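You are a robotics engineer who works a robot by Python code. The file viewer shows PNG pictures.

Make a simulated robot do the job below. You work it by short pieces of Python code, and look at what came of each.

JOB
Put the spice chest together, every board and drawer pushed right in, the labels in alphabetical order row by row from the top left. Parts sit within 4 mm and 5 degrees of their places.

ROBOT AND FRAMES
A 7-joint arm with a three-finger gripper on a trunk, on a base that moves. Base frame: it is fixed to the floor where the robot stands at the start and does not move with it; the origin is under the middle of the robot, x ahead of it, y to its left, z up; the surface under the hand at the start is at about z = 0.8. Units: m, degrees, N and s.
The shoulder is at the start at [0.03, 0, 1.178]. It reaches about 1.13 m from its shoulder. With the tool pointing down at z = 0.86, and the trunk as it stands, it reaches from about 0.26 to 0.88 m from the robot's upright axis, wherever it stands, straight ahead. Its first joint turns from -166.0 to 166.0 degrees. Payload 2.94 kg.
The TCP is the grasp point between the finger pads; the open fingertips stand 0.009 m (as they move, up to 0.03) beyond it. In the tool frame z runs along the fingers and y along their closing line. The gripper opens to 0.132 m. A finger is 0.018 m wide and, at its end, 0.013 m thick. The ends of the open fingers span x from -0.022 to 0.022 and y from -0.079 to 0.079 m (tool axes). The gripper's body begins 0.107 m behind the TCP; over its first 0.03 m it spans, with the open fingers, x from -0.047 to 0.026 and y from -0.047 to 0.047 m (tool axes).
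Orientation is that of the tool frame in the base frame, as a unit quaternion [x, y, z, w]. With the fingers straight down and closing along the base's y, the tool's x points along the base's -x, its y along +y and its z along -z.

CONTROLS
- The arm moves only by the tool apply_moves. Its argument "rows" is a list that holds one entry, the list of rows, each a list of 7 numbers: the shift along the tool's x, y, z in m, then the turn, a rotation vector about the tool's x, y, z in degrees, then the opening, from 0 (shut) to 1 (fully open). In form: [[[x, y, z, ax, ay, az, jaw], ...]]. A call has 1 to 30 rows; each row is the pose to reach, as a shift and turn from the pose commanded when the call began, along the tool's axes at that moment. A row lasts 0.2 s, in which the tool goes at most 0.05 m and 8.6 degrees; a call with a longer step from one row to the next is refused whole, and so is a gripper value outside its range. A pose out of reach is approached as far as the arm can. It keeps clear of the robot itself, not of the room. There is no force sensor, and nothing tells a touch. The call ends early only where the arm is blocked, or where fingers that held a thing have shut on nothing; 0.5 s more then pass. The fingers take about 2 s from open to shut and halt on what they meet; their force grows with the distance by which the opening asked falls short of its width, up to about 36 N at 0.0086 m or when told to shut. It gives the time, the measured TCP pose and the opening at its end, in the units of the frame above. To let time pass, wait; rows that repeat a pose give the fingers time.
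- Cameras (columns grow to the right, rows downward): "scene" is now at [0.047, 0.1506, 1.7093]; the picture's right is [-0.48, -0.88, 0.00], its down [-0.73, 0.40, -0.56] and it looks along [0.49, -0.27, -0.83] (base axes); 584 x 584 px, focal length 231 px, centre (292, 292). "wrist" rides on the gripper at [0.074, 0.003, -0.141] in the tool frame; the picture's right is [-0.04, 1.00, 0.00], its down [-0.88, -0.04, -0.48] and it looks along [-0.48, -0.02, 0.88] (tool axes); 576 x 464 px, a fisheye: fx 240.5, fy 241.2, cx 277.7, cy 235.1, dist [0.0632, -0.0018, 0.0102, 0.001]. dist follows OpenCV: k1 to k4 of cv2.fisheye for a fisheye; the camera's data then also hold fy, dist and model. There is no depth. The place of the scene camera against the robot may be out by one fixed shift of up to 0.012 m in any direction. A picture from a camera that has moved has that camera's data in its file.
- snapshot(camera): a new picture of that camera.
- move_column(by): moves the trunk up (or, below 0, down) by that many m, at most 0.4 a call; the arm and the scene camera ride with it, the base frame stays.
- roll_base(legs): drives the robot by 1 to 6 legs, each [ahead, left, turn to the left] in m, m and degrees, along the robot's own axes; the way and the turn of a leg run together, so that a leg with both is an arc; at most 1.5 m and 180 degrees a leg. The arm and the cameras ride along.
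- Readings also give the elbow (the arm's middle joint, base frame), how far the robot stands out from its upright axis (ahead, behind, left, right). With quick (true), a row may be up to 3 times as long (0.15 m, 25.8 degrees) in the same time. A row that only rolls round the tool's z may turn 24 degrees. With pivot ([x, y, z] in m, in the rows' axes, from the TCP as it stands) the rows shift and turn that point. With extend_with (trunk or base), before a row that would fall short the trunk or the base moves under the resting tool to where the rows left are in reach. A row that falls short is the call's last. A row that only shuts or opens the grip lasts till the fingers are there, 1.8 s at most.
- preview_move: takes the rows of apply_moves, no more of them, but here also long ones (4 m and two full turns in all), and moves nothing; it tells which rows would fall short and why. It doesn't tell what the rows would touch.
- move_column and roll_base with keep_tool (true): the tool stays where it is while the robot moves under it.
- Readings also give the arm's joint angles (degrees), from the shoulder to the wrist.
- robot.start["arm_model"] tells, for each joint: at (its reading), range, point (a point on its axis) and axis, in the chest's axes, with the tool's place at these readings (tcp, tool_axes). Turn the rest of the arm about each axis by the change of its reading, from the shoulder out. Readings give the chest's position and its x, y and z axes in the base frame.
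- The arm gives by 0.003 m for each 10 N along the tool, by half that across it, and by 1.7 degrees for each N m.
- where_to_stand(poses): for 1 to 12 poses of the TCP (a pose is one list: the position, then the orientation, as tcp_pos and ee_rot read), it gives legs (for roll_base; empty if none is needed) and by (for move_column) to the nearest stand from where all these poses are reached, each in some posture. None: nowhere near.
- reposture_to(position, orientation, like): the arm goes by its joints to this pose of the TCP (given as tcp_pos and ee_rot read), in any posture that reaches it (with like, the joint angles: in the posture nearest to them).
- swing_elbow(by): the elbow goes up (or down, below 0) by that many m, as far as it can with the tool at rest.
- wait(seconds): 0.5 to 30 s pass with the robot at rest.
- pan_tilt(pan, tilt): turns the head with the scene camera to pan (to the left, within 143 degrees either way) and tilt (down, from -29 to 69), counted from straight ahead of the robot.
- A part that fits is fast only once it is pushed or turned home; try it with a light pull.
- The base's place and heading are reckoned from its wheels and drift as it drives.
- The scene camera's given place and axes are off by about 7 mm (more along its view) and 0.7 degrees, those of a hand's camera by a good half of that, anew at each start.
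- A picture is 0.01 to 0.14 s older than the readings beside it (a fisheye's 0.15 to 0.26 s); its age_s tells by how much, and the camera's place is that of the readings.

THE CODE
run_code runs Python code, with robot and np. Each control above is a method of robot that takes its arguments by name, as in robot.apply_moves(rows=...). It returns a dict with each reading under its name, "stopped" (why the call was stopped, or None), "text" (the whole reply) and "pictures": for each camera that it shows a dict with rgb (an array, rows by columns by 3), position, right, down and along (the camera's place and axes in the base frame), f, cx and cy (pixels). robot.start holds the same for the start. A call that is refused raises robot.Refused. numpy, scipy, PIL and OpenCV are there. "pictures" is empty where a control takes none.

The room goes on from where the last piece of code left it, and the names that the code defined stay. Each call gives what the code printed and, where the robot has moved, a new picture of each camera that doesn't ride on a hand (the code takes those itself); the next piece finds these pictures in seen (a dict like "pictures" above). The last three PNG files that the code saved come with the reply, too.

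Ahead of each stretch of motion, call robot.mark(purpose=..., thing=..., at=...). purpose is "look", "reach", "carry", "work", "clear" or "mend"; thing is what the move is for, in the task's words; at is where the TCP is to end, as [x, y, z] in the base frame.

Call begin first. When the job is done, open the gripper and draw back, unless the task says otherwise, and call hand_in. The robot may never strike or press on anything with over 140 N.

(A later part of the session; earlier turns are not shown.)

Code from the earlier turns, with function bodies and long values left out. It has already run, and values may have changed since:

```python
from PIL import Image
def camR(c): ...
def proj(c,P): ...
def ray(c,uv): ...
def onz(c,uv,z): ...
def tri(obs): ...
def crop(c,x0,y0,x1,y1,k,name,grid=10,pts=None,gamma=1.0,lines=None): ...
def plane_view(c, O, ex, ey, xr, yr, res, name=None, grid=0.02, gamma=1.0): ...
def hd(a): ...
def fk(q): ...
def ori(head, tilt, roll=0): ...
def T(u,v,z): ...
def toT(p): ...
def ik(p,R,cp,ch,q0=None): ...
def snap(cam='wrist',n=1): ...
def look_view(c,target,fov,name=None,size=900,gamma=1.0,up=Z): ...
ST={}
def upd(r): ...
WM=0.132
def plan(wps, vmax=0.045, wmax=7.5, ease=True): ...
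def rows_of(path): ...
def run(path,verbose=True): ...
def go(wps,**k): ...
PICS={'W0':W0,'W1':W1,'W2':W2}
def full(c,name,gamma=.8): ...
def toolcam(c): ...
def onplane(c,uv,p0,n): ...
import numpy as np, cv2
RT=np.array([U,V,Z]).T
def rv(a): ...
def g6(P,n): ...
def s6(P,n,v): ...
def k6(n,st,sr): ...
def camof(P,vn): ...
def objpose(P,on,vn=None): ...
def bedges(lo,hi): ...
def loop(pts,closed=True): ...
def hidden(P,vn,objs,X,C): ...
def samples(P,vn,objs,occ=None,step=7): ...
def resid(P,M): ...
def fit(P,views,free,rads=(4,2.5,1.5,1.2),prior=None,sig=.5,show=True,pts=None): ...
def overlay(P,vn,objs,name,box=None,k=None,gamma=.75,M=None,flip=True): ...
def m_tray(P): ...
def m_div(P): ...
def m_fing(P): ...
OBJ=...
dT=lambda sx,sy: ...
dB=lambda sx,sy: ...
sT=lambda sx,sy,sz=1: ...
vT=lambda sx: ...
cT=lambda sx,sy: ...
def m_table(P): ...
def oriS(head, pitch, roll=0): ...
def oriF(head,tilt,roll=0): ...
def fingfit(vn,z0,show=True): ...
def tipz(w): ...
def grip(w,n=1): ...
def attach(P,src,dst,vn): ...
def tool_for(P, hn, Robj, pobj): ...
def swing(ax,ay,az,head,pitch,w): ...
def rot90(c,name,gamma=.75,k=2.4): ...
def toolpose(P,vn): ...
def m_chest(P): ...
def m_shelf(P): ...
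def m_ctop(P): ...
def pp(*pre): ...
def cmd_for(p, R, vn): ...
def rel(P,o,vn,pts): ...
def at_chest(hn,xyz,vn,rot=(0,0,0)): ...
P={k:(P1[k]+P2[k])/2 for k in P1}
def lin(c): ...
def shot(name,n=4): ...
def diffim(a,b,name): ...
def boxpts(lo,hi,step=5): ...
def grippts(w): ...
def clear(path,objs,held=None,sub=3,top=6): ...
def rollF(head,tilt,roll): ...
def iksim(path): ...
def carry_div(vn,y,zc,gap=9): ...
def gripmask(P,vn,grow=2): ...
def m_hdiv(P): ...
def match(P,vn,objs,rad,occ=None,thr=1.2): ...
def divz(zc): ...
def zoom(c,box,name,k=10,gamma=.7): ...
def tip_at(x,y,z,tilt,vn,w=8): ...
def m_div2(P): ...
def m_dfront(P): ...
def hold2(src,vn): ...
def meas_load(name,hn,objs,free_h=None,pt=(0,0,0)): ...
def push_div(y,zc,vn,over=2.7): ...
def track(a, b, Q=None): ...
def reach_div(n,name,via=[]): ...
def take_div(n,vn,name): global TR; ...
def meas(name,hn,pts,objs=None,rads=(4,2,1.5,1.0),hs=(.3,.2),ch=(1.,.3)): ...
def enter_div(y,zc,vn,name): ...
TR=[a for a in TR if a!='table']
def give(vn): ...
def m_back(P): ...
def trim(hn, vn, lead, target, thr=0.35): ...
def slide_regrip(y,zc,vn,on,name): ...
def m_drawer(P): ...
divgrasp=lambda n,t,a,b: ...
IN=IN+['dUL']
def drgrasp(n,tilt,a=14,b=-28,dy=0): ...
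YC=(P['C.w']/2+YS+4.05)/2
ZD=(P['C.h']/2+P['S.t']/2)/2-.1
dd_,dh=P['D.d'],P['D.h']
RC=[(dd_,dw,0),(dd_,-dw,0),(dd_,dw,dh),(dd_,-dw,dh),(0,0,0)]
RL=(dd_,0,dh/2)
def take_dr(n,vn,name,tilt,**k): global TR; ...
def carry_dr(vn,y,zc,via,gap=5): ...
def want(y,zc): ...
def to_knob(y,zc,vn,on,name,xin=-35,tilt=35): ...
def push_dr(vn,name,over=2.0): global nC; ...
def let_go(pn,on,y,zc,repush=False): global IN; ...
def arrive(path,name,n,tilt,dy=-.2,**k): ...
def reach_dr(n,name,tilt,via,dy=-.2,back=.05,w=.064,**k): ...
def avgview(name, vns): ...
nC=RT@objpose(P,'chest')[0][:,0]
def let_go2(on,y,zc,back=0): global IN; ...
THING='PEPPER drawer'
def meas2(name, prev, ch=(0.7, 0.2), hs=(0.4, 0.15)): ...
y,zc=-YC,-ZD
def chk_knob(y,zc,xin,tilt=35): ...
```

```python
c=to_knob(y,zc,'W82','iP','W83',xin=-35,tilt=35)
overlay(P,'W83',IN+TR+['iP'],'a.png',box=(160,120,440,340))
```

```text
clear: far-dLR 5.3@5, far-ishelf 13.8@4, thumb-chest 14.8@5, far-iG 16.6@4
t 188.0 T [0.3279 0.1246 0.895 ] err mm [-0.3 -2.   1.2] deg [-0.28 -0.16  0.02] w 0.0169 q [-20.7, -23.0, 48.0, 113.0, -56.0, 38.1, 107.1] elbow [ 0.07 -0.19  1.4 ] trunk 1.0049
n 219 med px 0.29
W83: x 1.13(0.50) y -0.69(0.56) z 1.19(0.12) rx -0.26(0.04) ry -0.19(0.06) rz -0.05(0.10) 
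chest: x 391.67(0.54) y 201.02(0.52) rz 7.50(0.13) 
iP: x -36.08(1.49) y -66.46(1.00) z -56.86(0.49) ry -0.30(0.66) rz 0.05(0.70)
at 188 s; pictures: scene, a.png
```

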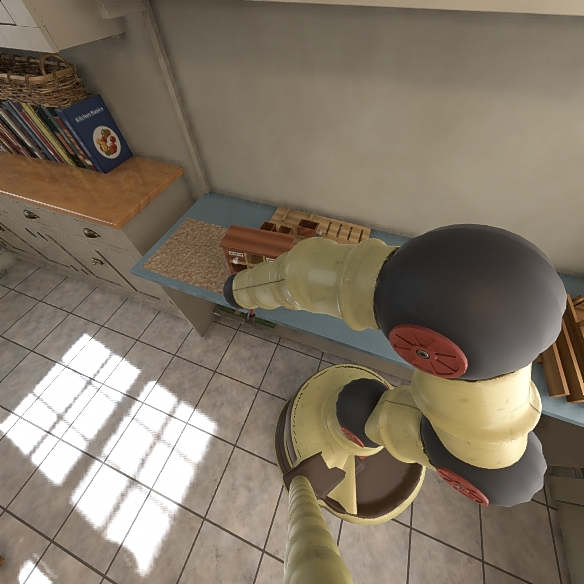

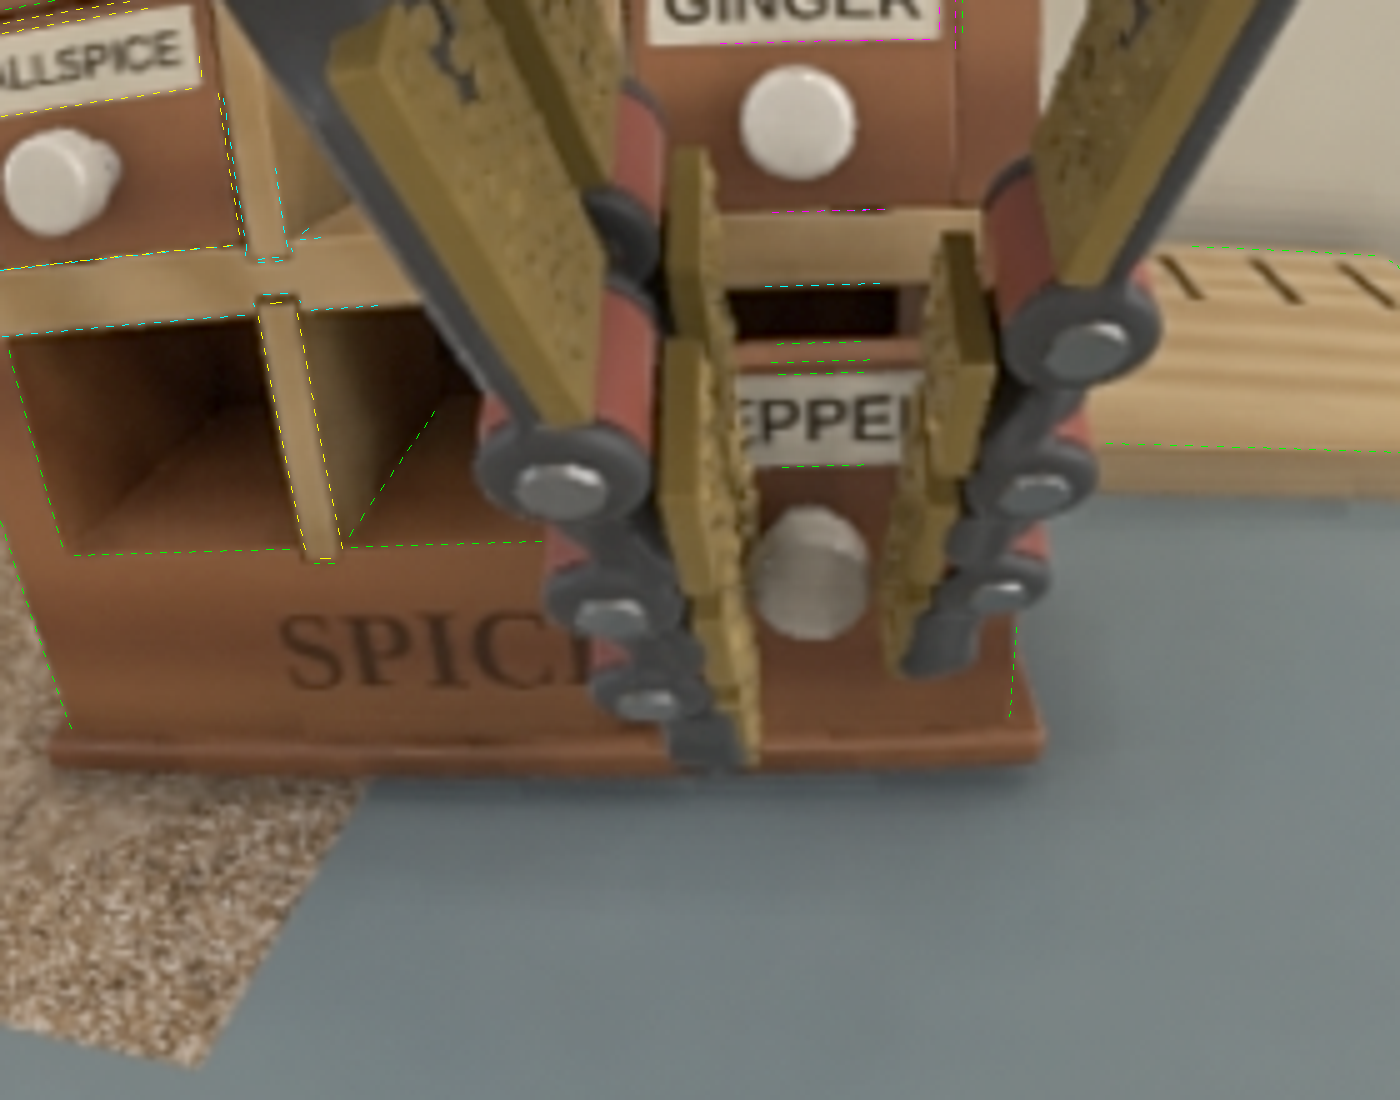

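```python
robot.mark(purpose='work',thing=THING,at=list(ST['cp']+nC*.038))
pn=push_dr('W83','W84',over=2.5)
def front(vn,y,zc,name='a.png'):
    c=PICS[vn];Q=c.get('Q',P);cam=camof(Q,vn);Rc,pc=objpose(Q,'chest')
    plane_view(cam,pc+Rc[:,1]*y+Rc[:,2]*(zc-ZD),-Rc[:,1],-Rc[:,2],(-50,50),(-65,15),.1,name,10,.7)
front('W84',y,zc); track('W83','W84')
```

```text
clear: far-dLR 8.3@4, far-iG 13.3@4, thumb-chest 15.8@4, far-ishelf 16.4@4
t 189.5 T [0.3654 0.1312 0.895 ] err mm [-2.3 -0.6  1.3] deg [-0.31 -0.05  0.02] w 0.0169 q [-15.4, -19.9, 47.5, 110.1, -56.4, 35.4, 102.9] elbow [ 0.08 -0.17  1.4 ] trunk 1.004
n 267 med px 0.31
W84: x 0.54(0.65) y -1.34(0.59) z 0.66(0.07) rx -0.14(0.03) ry -0.08(0.06) rz -0.06(0.12) 
chest: x 393.03(0.74) y 201.04(0.56) rz 7.52(0.14) 
hk: x 35.77(0.82) z -36.62(0.33) 
W84 part [[ -0.19 -65.49 -37.95]] arm give [-1.86 -0.97  1.79]
W83 W84 hand vs room [34.21 -0.48  0.79 -0.04  0.49 -0.13] hand vs chest [33.26  0.54  0.24 -0.09  0.43 -0.44] chest moved [ 0.95 -1.02  0.55  0.05  0.06  0.32] (np.int64(262), np.int64(42), np.int64(24), np.int64(76))
at 189 s; pictures: scene, a.png
```

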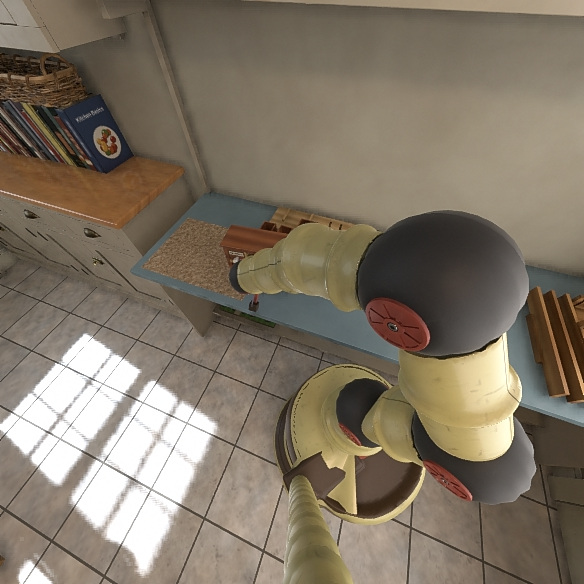

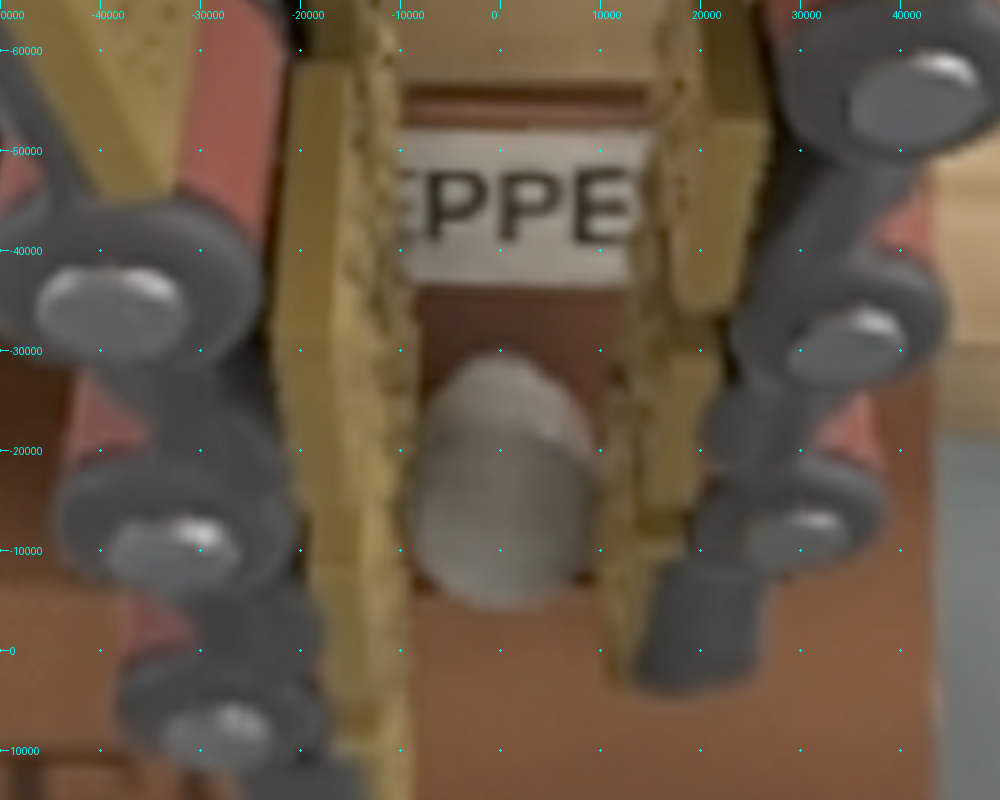

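```python
run([(ST['cp']+nC*.0025,ST['cR'],ST['jaw'])])
c=meas_load('W85','hk',IN+TR,{'hk.x':1,'hk.z':.5},pt=(0,0,P['D.kz']))
track('W84','W85'); front('W85',y,zc)
```

```text
t 189.9 T [0.3674 0.13   0.8958] err mm [-2.8 -2.1  2.1] deg [-0.31  0.09 -0.08] w 0.0169 q [-15.0, -19.6, 47.4, 109.9, -56.4, 35.2, 102.5] elbow [ 0.08 -0.17  1.39] trunk 1.004
n 268 med px 0.25
W85: x 0.27(0.65) y 0.55(0.59) z 0.22(0.07) rx -0.12(0.03) ry -0.12(0.06) rz -0.05(0.12) 
chest: x 394.58(0.74) y 200.58(0.56) rz 7.84(0.14) 
hk: x 35.77(0.82) z -36.60(0.33) 
W85 part [[  0.53 -64.26 -37.9 ]] arm give [-1.79 -0.38  1.85]
W84 W85 hand vs room [1.9  0.28 0.16 0.02 0.07 0.08] hand vs chest [ 0.3   1.38  0.13  0.05  0.06 -0.46] chest moved [ 1.59 -1.1   0.03 -0.03  0.01  0.54] (np.int64(296), np.int64(44), np.int64(19), np.int64(85))
at 190 s; pictures: scene, a.png
```

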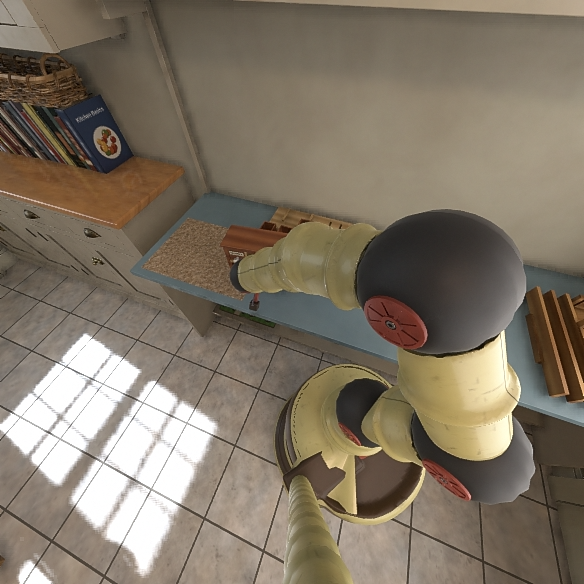

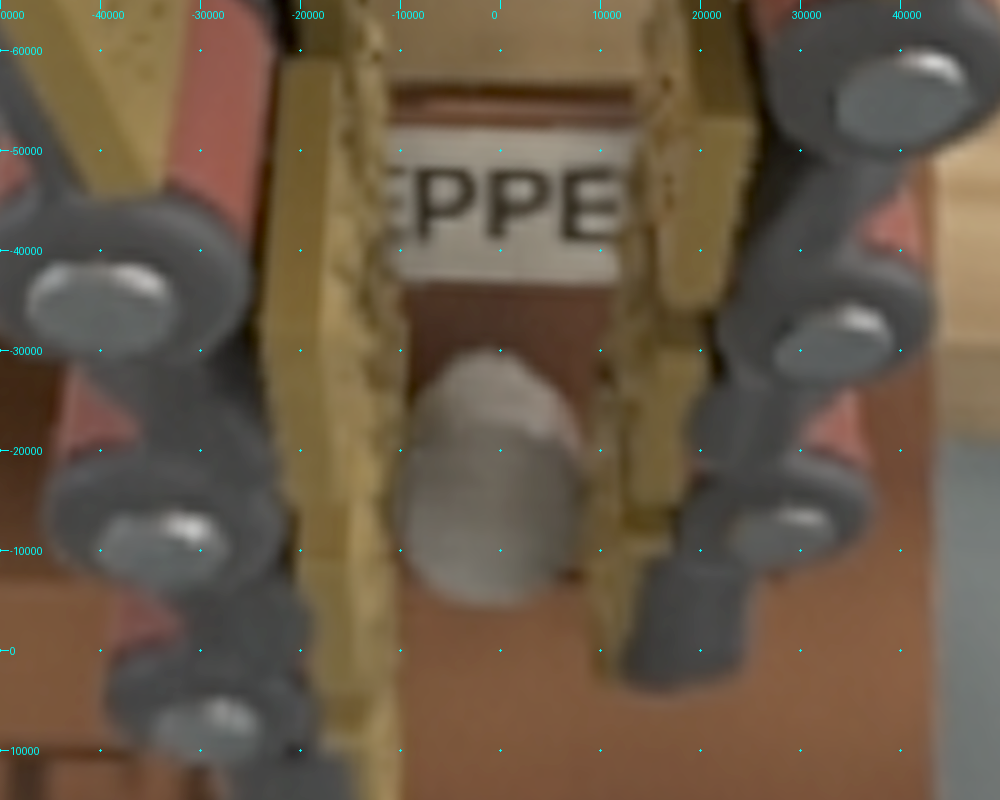

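```python
ims=[]
for v in ('W69','W77','W78','W84','W85'):
    zoom(PICS[v],(252,200,302,285),'t.png',6,gamma=.6); ims.append(np.array(Image.open('t.png')))
Image.fromarray(np.hstack(ims)).save('a.png')
track('W69','W70')
front('W70',-YC,ZD,'b.png')
zoom(PICS['W85'],(180,140,440,350),'c.png',5)
```

```text
W69 W70 hand vs room [-1.29 -0.34 -0.09  0.05 -0.14 -0.04] hand vs chest [-0.88 -0.33  0.03  0.01  0.07 -0.01] chest moved [-0.41 -0.01 -0.12  0.05 -0.21 -0.03] (np.int64(293), np.int64(61), np.int64(39), np.int64(92))
at 190 s; pictures: a.png, b.png, c.png
```

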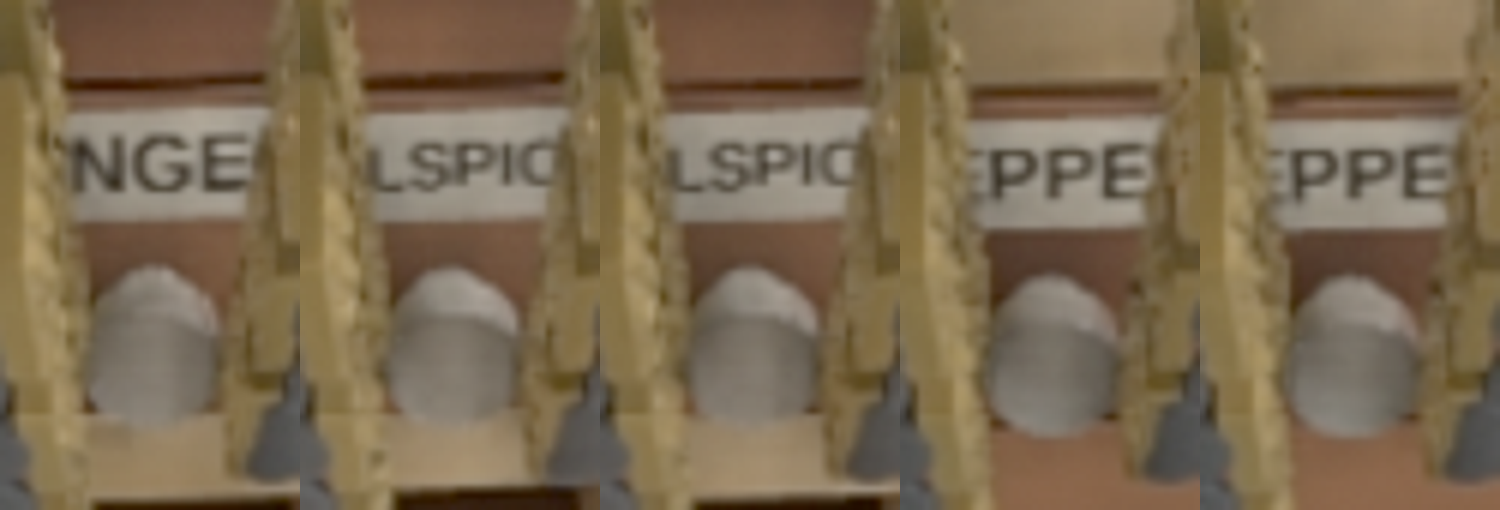

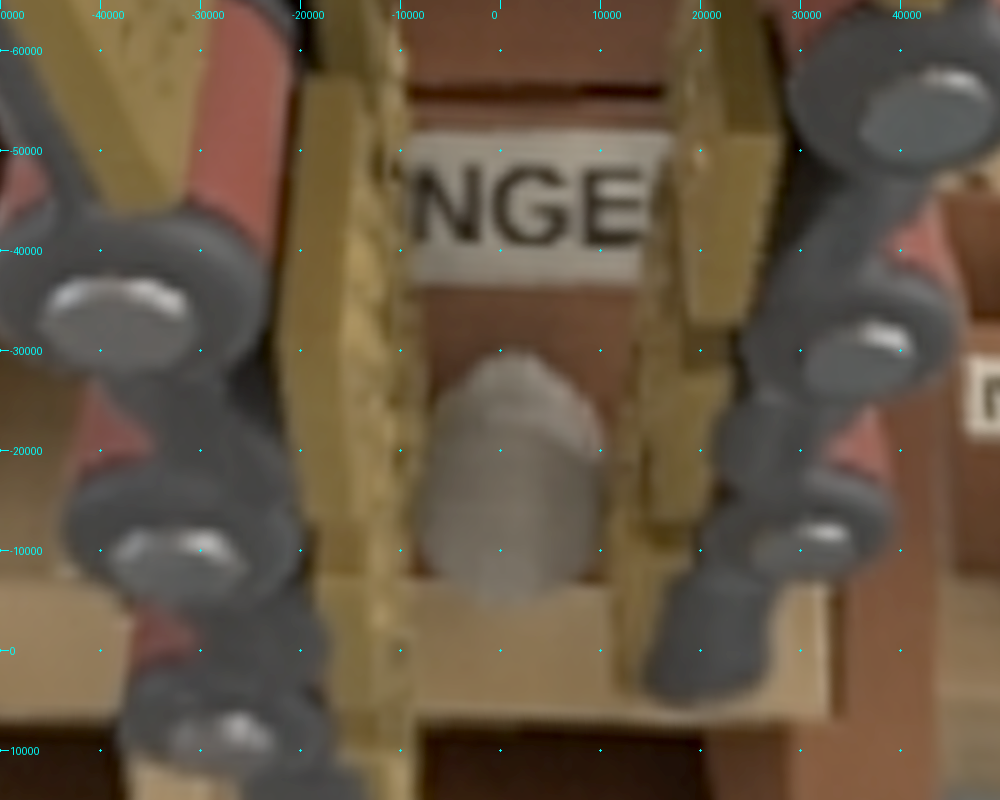

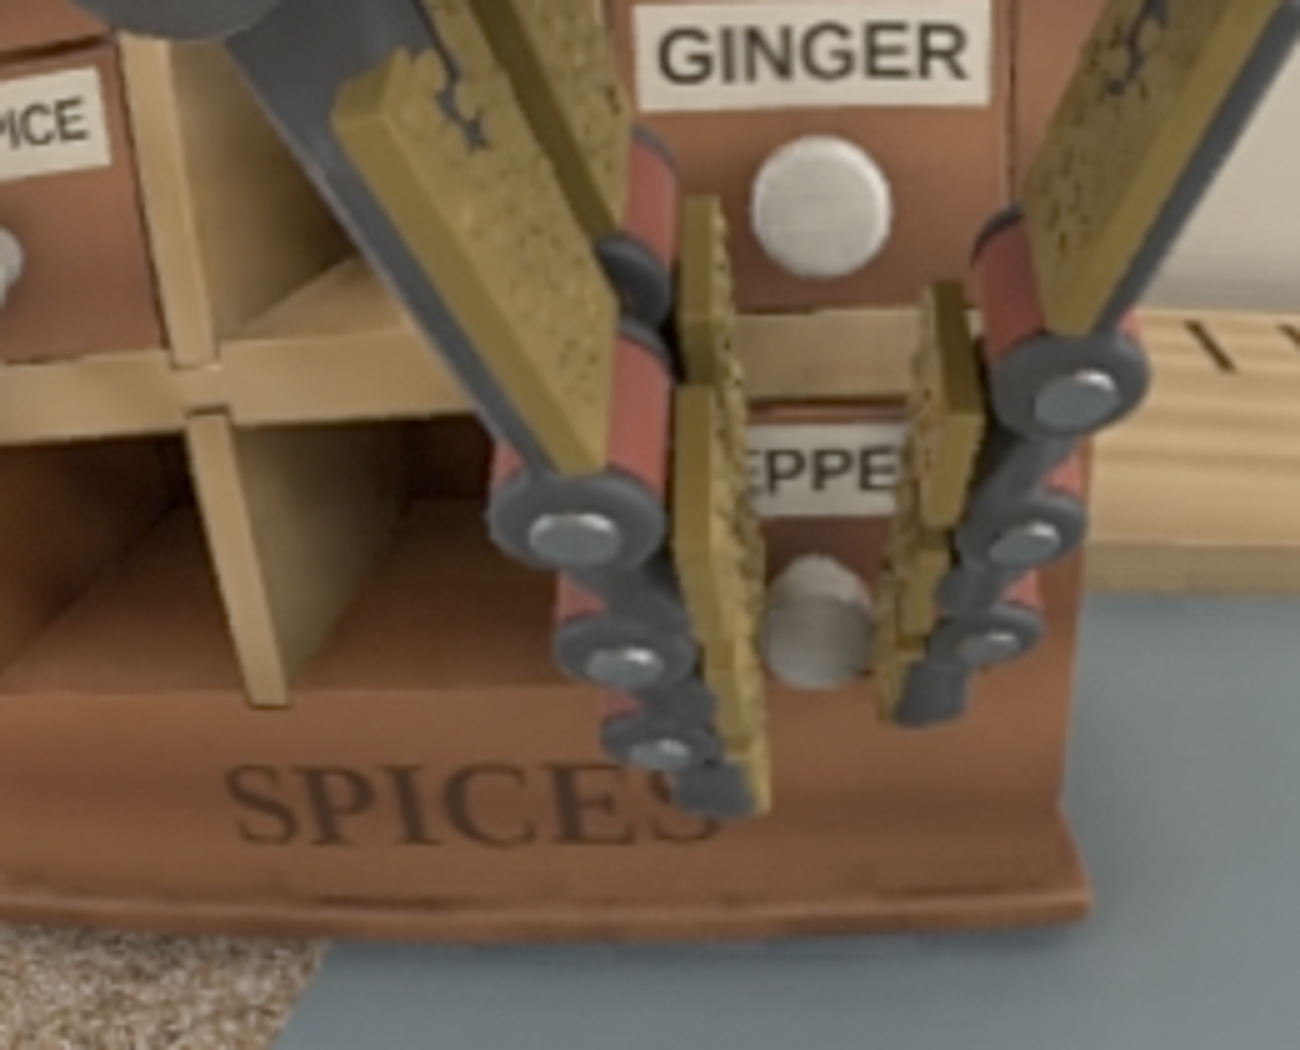

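```python
Qp=PICS['W85']['Q']
for k in ('chest.x','chest.y','chest.rz'): P[k]=Qp[k]
let_go2('iP',y,zc,back=2)
def after(name,on):
    global nC
    c=shot(name)
    fit(P,{name:IN+TR},{**k6(name,.8,.2),'chest.x':2,'chest.y':1.5,'chest.rz':.7,on+'.x':2},rads=(3,1.5,1.1)); nC=RT@objpose(P,'chest')[0][:,0]; return c
c=after('W86','iP'); front('W86',y,zc)
Q=dict(P); fit(Q,{'W86':IN+TR},{o+'.x':2 for o in IN[1:]},rads=(1.5,1.1))
```

```text
t 191.0 T [0.3677 0.1314 0.8961] err mm [-0.5 -0.4  2.4] deg [0.04 0.04 0.01] w 0.0275 q [-14.9, -20.0, 47.5, 110.2, -56.4, 34.8, 102.6] elbow [ 0.09 -0.17  1.4 ] trunk 1.0043
n 284 med px 0.37
W86: x 1.39(0.57) y -0.42(0.62) z 0.59(0.08) rx -0.14(0.03) ry -0.05(0.06) rz 0.03(0.12) 
chest: x 393.67(0.65) y 200.62(0.61) rz 8.43(0.14) 
iP: x 0.22(0.36) 
n 286 med px 0.38
ishelf: x 1.12(0.16) 
dLR: x 1.30(2.00) 
dLL: x 1.30(0.15) 
dUR: x 1.30(2.00) 
dUL: x 1.74(0.17) 
iG: x 1.11(0.51) 
iA: x 0.86(0.18) 
iP: x 0.21(0.30)
at 191 s; pictures: scene, a.png
```

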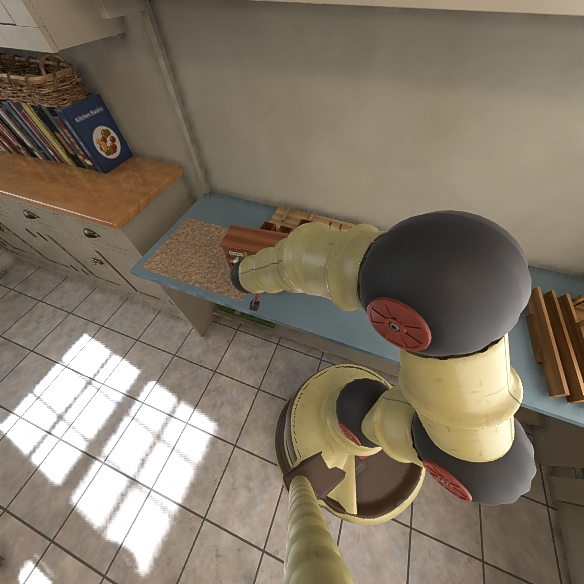

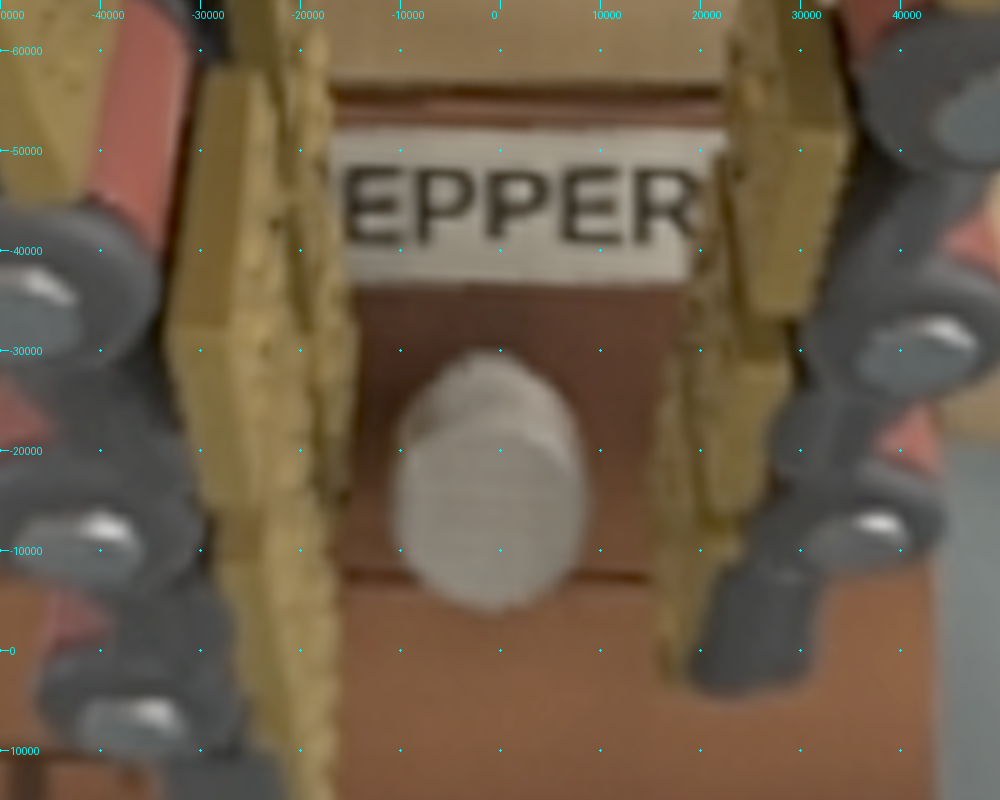

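```python
THING='MACE drawer'
path=reach_dr('rot','W87',27,via=[(T(.335,.035,.905),oriF(14,30),.04),(T(.45,-0.005,.92),oriF(38,24),.052),(T(.62,0.01,.925),oriF(70,24),.06)],dy=-.2,back=.05,w=.066)
print(np.array([toT(p[0]) for p in path]).round(3))
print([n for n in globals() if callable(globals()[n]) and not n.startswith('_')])
pg,Rg=drgrasp('rot',27); sv=dict(ST); ST['cp'],ST['cR'],ST['jaw']=path[-1]; clear(plan([(pg,Rg,None)],vmax=.02),IN+TR); ST.update(sv)
print(np.array(OBJ['tray']['m'](P)[1]).round(0).tolist(), g6(P,'tray'), g6(P,'rot'))
```

```text
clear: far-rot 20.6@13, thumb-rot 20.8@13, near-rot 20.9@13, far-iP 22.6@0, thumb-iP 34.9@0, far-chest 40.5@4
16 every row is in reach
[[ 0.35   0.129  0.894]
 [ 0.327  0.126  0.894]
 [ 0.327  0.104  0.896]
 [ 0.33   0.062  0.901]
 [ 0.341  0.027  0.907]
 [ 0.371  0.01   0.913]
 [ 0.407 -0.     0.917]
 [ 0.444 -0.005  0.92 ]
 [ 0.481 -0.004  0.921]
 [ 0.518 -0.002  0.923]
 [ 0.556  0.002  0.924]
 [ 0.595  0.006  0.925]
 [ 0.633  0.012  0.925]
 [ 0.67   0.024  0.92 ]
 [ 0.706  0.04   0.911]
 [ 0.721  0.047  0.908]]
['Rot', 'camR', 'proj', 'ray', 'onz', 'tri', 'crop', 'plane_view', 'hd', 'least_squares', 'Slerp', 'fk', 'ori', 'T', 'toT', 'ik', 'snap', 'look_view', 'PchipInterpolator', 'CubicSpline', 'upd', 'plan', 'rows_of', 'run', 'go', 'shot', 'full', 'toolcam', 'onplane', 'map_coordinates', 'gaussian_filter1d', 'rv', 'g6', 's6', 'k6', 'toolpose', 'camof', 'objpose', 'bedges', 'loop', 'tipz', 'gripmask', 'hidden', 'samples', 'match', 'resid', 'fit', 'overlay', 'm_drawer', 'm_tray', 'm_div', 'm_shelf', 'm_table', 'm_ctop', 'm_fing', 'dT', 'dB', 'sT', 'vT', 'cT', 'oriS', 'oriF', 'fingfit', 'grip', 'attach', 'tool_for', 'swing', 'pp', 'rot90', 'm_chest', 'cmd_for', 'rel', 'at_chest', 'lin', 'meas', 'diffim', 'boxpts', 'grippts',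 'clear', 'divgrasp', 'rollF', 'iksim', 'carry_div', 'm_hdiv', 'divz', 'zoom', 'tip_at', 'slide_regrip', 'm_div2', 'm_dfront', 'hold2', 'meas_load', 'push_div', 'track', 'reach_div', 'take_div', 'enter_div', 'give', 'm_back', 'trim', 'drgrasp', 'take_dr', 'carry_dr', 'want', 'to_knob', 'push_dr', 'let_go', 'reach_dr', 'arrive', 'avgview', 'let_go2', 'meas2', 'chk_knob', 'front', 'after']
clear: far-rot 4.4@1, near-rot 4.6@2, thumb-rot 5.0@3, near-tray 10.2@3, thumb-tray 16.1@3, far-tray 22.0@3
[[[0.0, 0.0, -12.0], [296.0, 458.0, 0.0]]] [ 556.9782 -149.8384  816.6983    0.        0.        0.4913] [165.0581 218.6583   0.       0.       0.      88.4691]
at 191 s; pictures: scene
```

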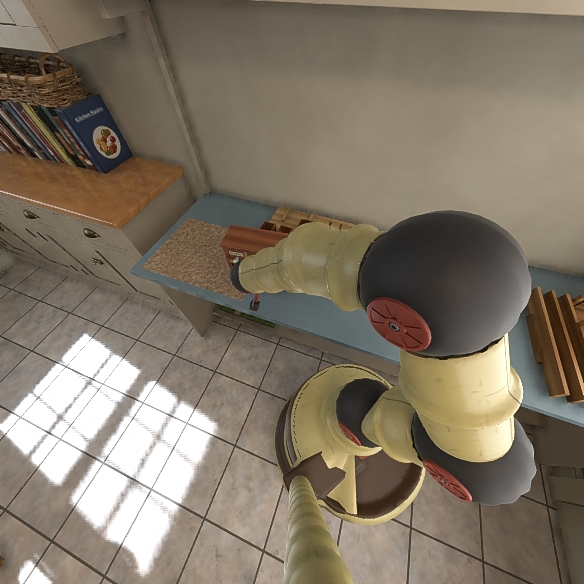

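```python
iksim(path)
```

```text
[-17. -21.  48. 111. -57.  36. 105.] 0.0
[-21. -22.  49. 112. -56.  38. 107.] 0.0
[-19. -25.  47. 116. -55.  36. 104.] 0.0
[-13. -28.  44. 123. -52.  32.  95.] 0.0
[ -4. -28.  36. 130. -44.  25.  75.] 0.0
[  6. -22.  27. 133. -29.  19.  46.] 0.0
[ 15. -17.  24. 131.  -7.  18.  11.] 0.0
[ 22. -15.  26. 125.  10.  21. -18.] 0.0
[ 26. -12.  29. 118.  20.  24. -37.] 0.0
[ 30.  -8.  30. 111.  25.  29. -52.] 0.0
[ 32.  -2.  29. 104.  28.  33. -62.] 0.0
[ 34.   4.  28.  97.  29.  39. -71.] 0.0
[ 35.  10.  27.  90.  30.  45. -78.] 0.0
[ 36.  17.  25.  82.  31.  50. -85.] 0.0
[ 36.  25.  23.  73.  31.  55. -91.] 0.0
[ 37.  28.  22.  70.  32.  58. -93.] 0.0
at 191 s; pictures: none, as the robot has not moved
```

```python
path=reach_dr('rot','W87',27,via=[(T(.33,.035,.905),oriF(14,23),.04),(T(.45,-0.01,.92),oriF(34,14),.052),(T(.62,0.01,.925),oriF(68,20),.06)],dy=-.2,back=.05,w=.066)
iksim(path)
c=arrive(path,'W87','rot',27)
```

```text
clear: far-rot 20.6@14, thumb-rot 20.8@14, near-rot 20.9@14, far-iP 22.8@0, thumb-iP 35.1@0, near-iP 44.3@0
17 every row is in reach
[-17. -21.  48. 111. -57.  36. 105.] 0.0
[-21. -22.  49. 112. -56.  38. 107.] 0.0
[-18. -24.  46. 116. -52.  35. 101.] 0.0
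[-11. -25.  40. 123. -42.  31.  84.] 0.0
[ -2. -25.  33. 128. -27.  29.  59.] 0.0
[  7. -22.  30. 126. -14.  29.  32.] 0.0
[ 15. -17.  29. 122.  -4.  31.  11.] 0.0
[ 21. -13.  28. 117.   2.  34.  -6.] 0.0
[ 24.  -8.  28. 112.   6.  35. -19.] 0.0
[ 27.  -5.  28. 107.  11.  36. -32.] 0.0
[ 29.  -1.  28. 102.  15.  38. -44.] 0.0
[ 31.   3.  28.  97.  19.  40. -55.] 0.0
[ 33.   8.  27.  92.  22.  43. -65.] 0.0
[ 35.  13.  26.  85.  25.  47. -75.] 0.0
[ 36.  19.  25.  79.  28.  51. -83.] 0.0
[ 36.  25.  23.  72.  31.  56. -90.] 0.0
[ 37.  28.  22.  69.  32.  58. -93.] 0.0
t 195.4 T [0.7189 0.0437 0.9089] err mm [-2.  -3.2  1.2] deg [0.17 0.16 0.26] w 0.0653 q [36.9, 27.8, 19.8, 73.0, 32.4, 56.8, -93.9] elbow [ 0.35 -0.16  1.32] trunk 1.0071
n 174 med px 0.16
W87: x 0.43(0.18) y -0.10(0.22) z -0.47(0.11) rx 0.30(0.05) ry 0.42(0.06) rz -0.07(0.06) 
rot shift [-0.74  1.23  0.    0.    0.   -0.22]
clear: far-rot 4.1@1, near-rot 4.1@2, thumb-rot 5.5@3, near-tray 9.9@3, thumb-tray 16.4@3, far-tray 21.6@3
at 195 s; pictures: scene, b.png
```

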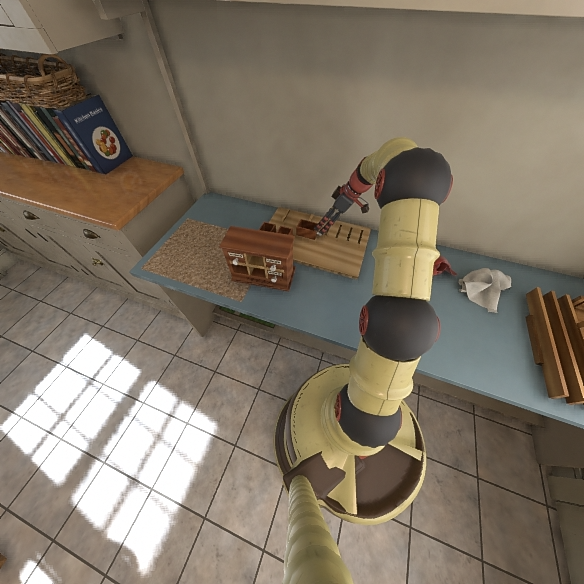

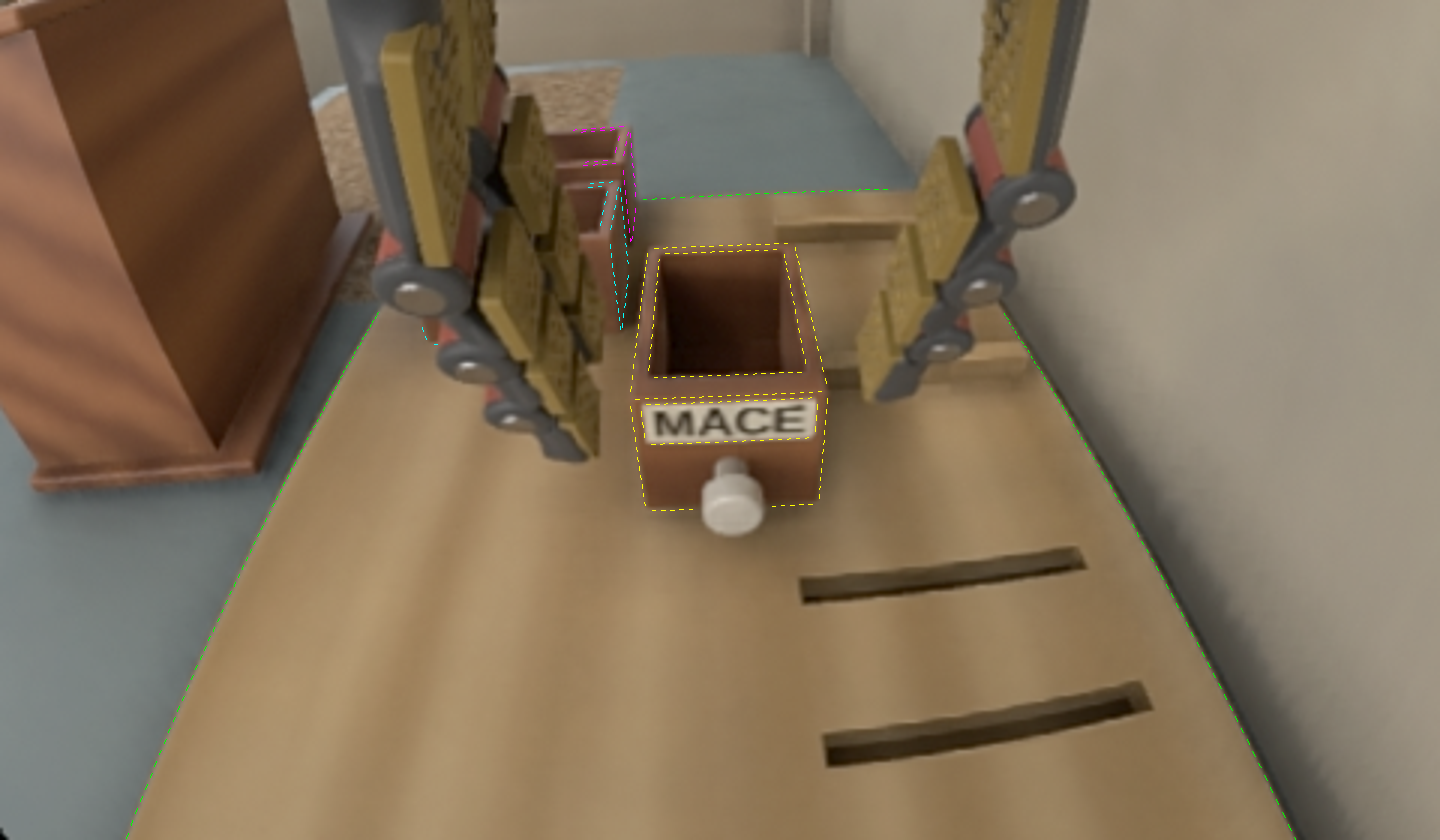

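```python
fit(P,{'W87':TR},{**k6('W87',1.,.3),'rot.x':2,'rot.y':2,'rot.rz':1},rads=(2,1.2))
take_dr('rot','W87','W88',27,dy=-.1); OBJ['hr']['boost']=2
overlay(P,'W88',TR+['hr'],'a.png',box=(100,80,460,340))
y,zc=YC,-ZD
path=carry_dr('AUL',y,zc,lambda s,m,Re:[(T(s[0]-.02,s[1]-.025,s[2]+.035),oriF(80,27),None),(T(.56,-.005,m[2]),oriF(18,25),None),(T(.42,-.005,m[2]),oriF(0,25),None),(T(.285,.02,m[2]),oriF(3,27),None),(T(.268,.15,m[2]),Re,None)],gap=4)
clear(path[1:-2],IN+TR,'hr',top=8); print(np.array([toT(p[0]) for p in path]).round(3)); print(robot.preview_move(rows=[rows_of(path)])['text']); iksim(path)
```

```text
n 174 med px 0.15
W87: x -0.16(0.35) y 0.72(0.71) z -0.41(0.11) rx 0.28(0.06) ry 0.26(0.10) rz -0.09(0.06) 
rot: x 164.34(0.29) y 219.57(0.65) rz 88.25(0.23) 
clear: far-rot 3.5@1, near-rot 3.6@2, thumb-rot 6.0@3, near-tray 10.0@3, thumb-tray 16.3@3, far-tray 21.6@3
t 197.6 T [0.7187 0.0705 0.864 ] err mm [-1.7 -1.5  0.9] deg [ 0.08  0.11 -0.01] w 0.0566 q [34.4, 30.2, 21.6, 72.6, 33.2, 51.9, -93.5] elbow [ 0.36 -0.15  1.31] trunk 1.0071
n 68 med px 0.18
hr: x -0.41(0.55) y -0.11(0.27) z -47.62(0.35) rx -0.18(0.39) ry -0.21(0.19) rz -0.34(0.32) 
clear: held-tray 5.8@0, near-tray 16.8@0, held-nutmeg 20.7@0, thumb-tray 23.0@0, held-table 23.5@0, held-iP 23.7@20, held-iA 27.7@22, far-tray 28.5@0
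[[ 0.72   0.072  0.871]
 [ 0.712  0.06   0.885]
 [ 0.696  0.044  0.899]
 [ 0.681  0.034  0.901]
 [ 0.668  0.025  0.903]
 [ 0.656  0.018  0.905]
 [ 0.643  0.011  0.906]
 [ 0.629  0.005  0.907]
 [ 0.613  0.     0.907]
 [ 0.594 -0.003  0.908]
 [ 0.571 -0.005  0.908]
 [ 0.539 -0.005  0.908]
 [ 0.498 -0.005  0.908]
 [ 0.455 -0.005  0.908]
 [ 0.412 -0.005  0.908]
 [ 0.369 -0.002  0.908]
 [ 0.326  0.005  0.908]
 [ 0.286  0.019  0.908]
 [ 0.275  0.06   0.908]
 [ 0.271  0.103  0.908]
 [ 0.268  0.146  0.908]
 [ 0.266  0.188  0.908]
 [ 0.265  0.231  0.908]
 [ 0.265  0.249  0.908]
 [ 0.278  0.251  0.908]
 [ 0.292  0.254  0.907]]
every row is in reach
[ 34.  31.  21.  72.  33.  53. -93.] 0.0
[ 35.  28.  22.  75.  33.  51. -90.] 0.0
[ 35.  22.  23.  80.  34.  47. -85.] 0.0
[ 35.  18.  24.  85.  34.  42. -80.] 0.0
[ 35.  15.  25.  90.  34.  38. -73.] 0.0
[ 34.  12.  25.  94.  32.  34. -66.] 0.0
[ 33.   9.  25.  98.  29.  29. -56.] 0.0
[ 32.   7.  24. 101.  25.  26. -45.] 0.0
[ 30.   6.  23. 105.  18.  22. -31.] 0.0
[ 28.   3.  23. 109.   8.  20. -13.] 0.0
[ 25.   0.  24. 111.  -5.  19.   8.] 0.0
[ 21.  -5.  28. 113. -18.  20.  30.] 0.0
[ 17. -11.  33. 115. -28.  24.  50.] 0.0
[ 12. -17.  36. 118. -33.  27.  64.] 0.0
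[  6. -22.  37. 121. -36.  30.  72.] 0.0
[  0. -27.  38. 125. -37.  32.  79.] 0.0
[ -7. -31.  39. 127. -39.  35.  86.] 0.0
[-17. -33.  40. 128. -40.  39.  94.] 0.0
[-21. -29.  41. 124. -40.  40.  96.] 0.0
[-24. -24.  41. 119. -40.  40.  96.] 0.0
[-26. -19.  41. 113. -39.  40.  96.] 0.0
[-28. -13.  40. 108. -38.  42.  97.] 0.0
[-29.  -8.  39. 102. -37.  43.  97.] 0.0
[-29.  -5.  39.  99. -37.  44.  97.] 0.0
[-28.  -5.  39.  98. -37.  44.  95.] 0.0
[-26.  -4.  38.  98. -37.  43.  94.] 0.0
at 198 s; pictures: scene, a.png
```

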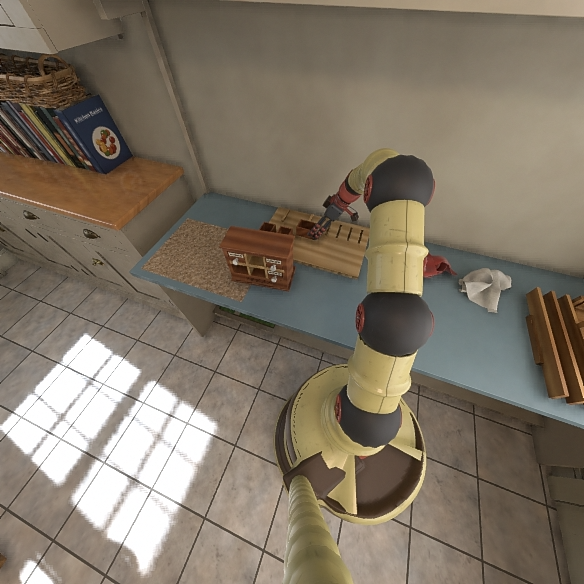

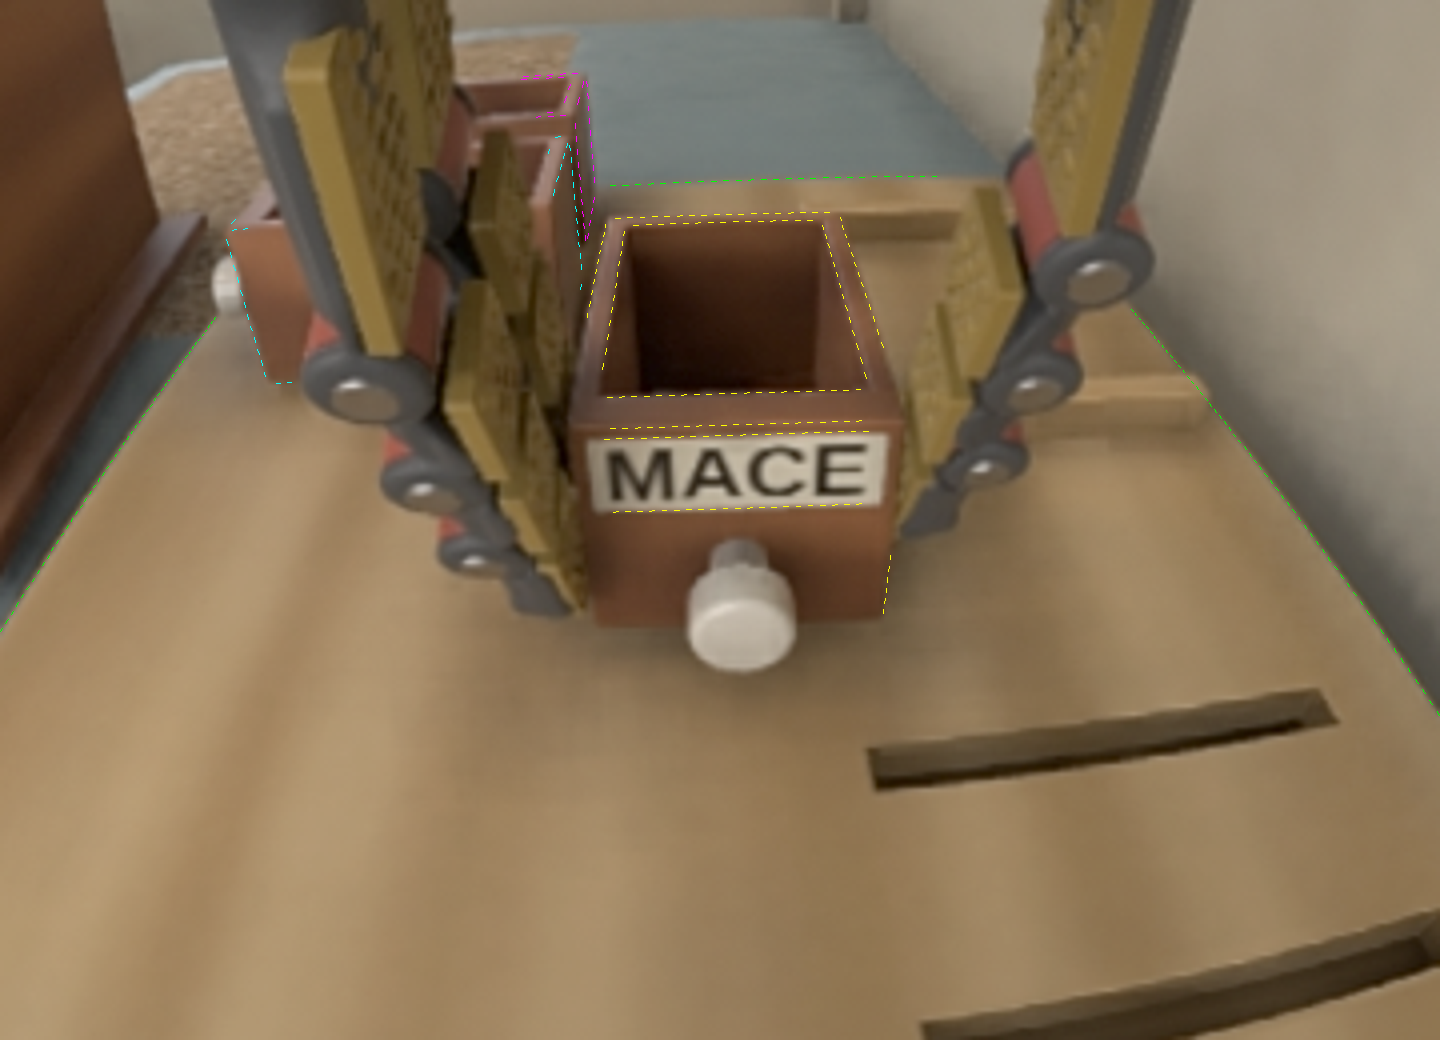

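```python
run(path); c=meas2('W89','W88',ch=(1,.3)); want(y,zc)
overlay(P,'W89',IN+TR+['hr'],'a.png',box=(100,100,400,360)); overlay(P,'W89',IN+TR+['hr'],'b.png',box=(225,230,335,310))
```

```text
t 204.0 T [0.291  0.2526 0.9083] err mm [-1.2 -1.1  1. ] deg [-0.25  0.05  0.09] w 0.0566 q [-26.0, -3.4, 35.9, 99.9, -37.2, 42.7, 93.7] elbow [ 0.09 -0.09  1.4 ] trunk 1.0077
n 365 med px 0.39
W89: x 0.45(0.24) y -0.41(0.17) z -0.11(0.13) rx -0.26(0.04) ry -0.15(0.07) rz 0.01(0.09) 
hr: x -0.26(0.18) y -0.11(0.10) z -47.78(0.12) rx -0.13(0.11) ry -0.23(0.07) rz -0.39(0.10) 
chest: rz 8.42(0.08) 
[[ -4.68  94.3  -55.95]
 [ -4.6   38.29 -55.86]
 [ -4.75  94.38  -8.35]
 [ -4.67  38.37  -8.25]
 [-92.75  66.17 -56.04]] [-0.1  -0.09  0.08]
cell y 95.45876435701592 37.45876435701592 z -56.66415691960613 -6.764156919606133
at 204 s; pictures: scene, a.png, b.png
```

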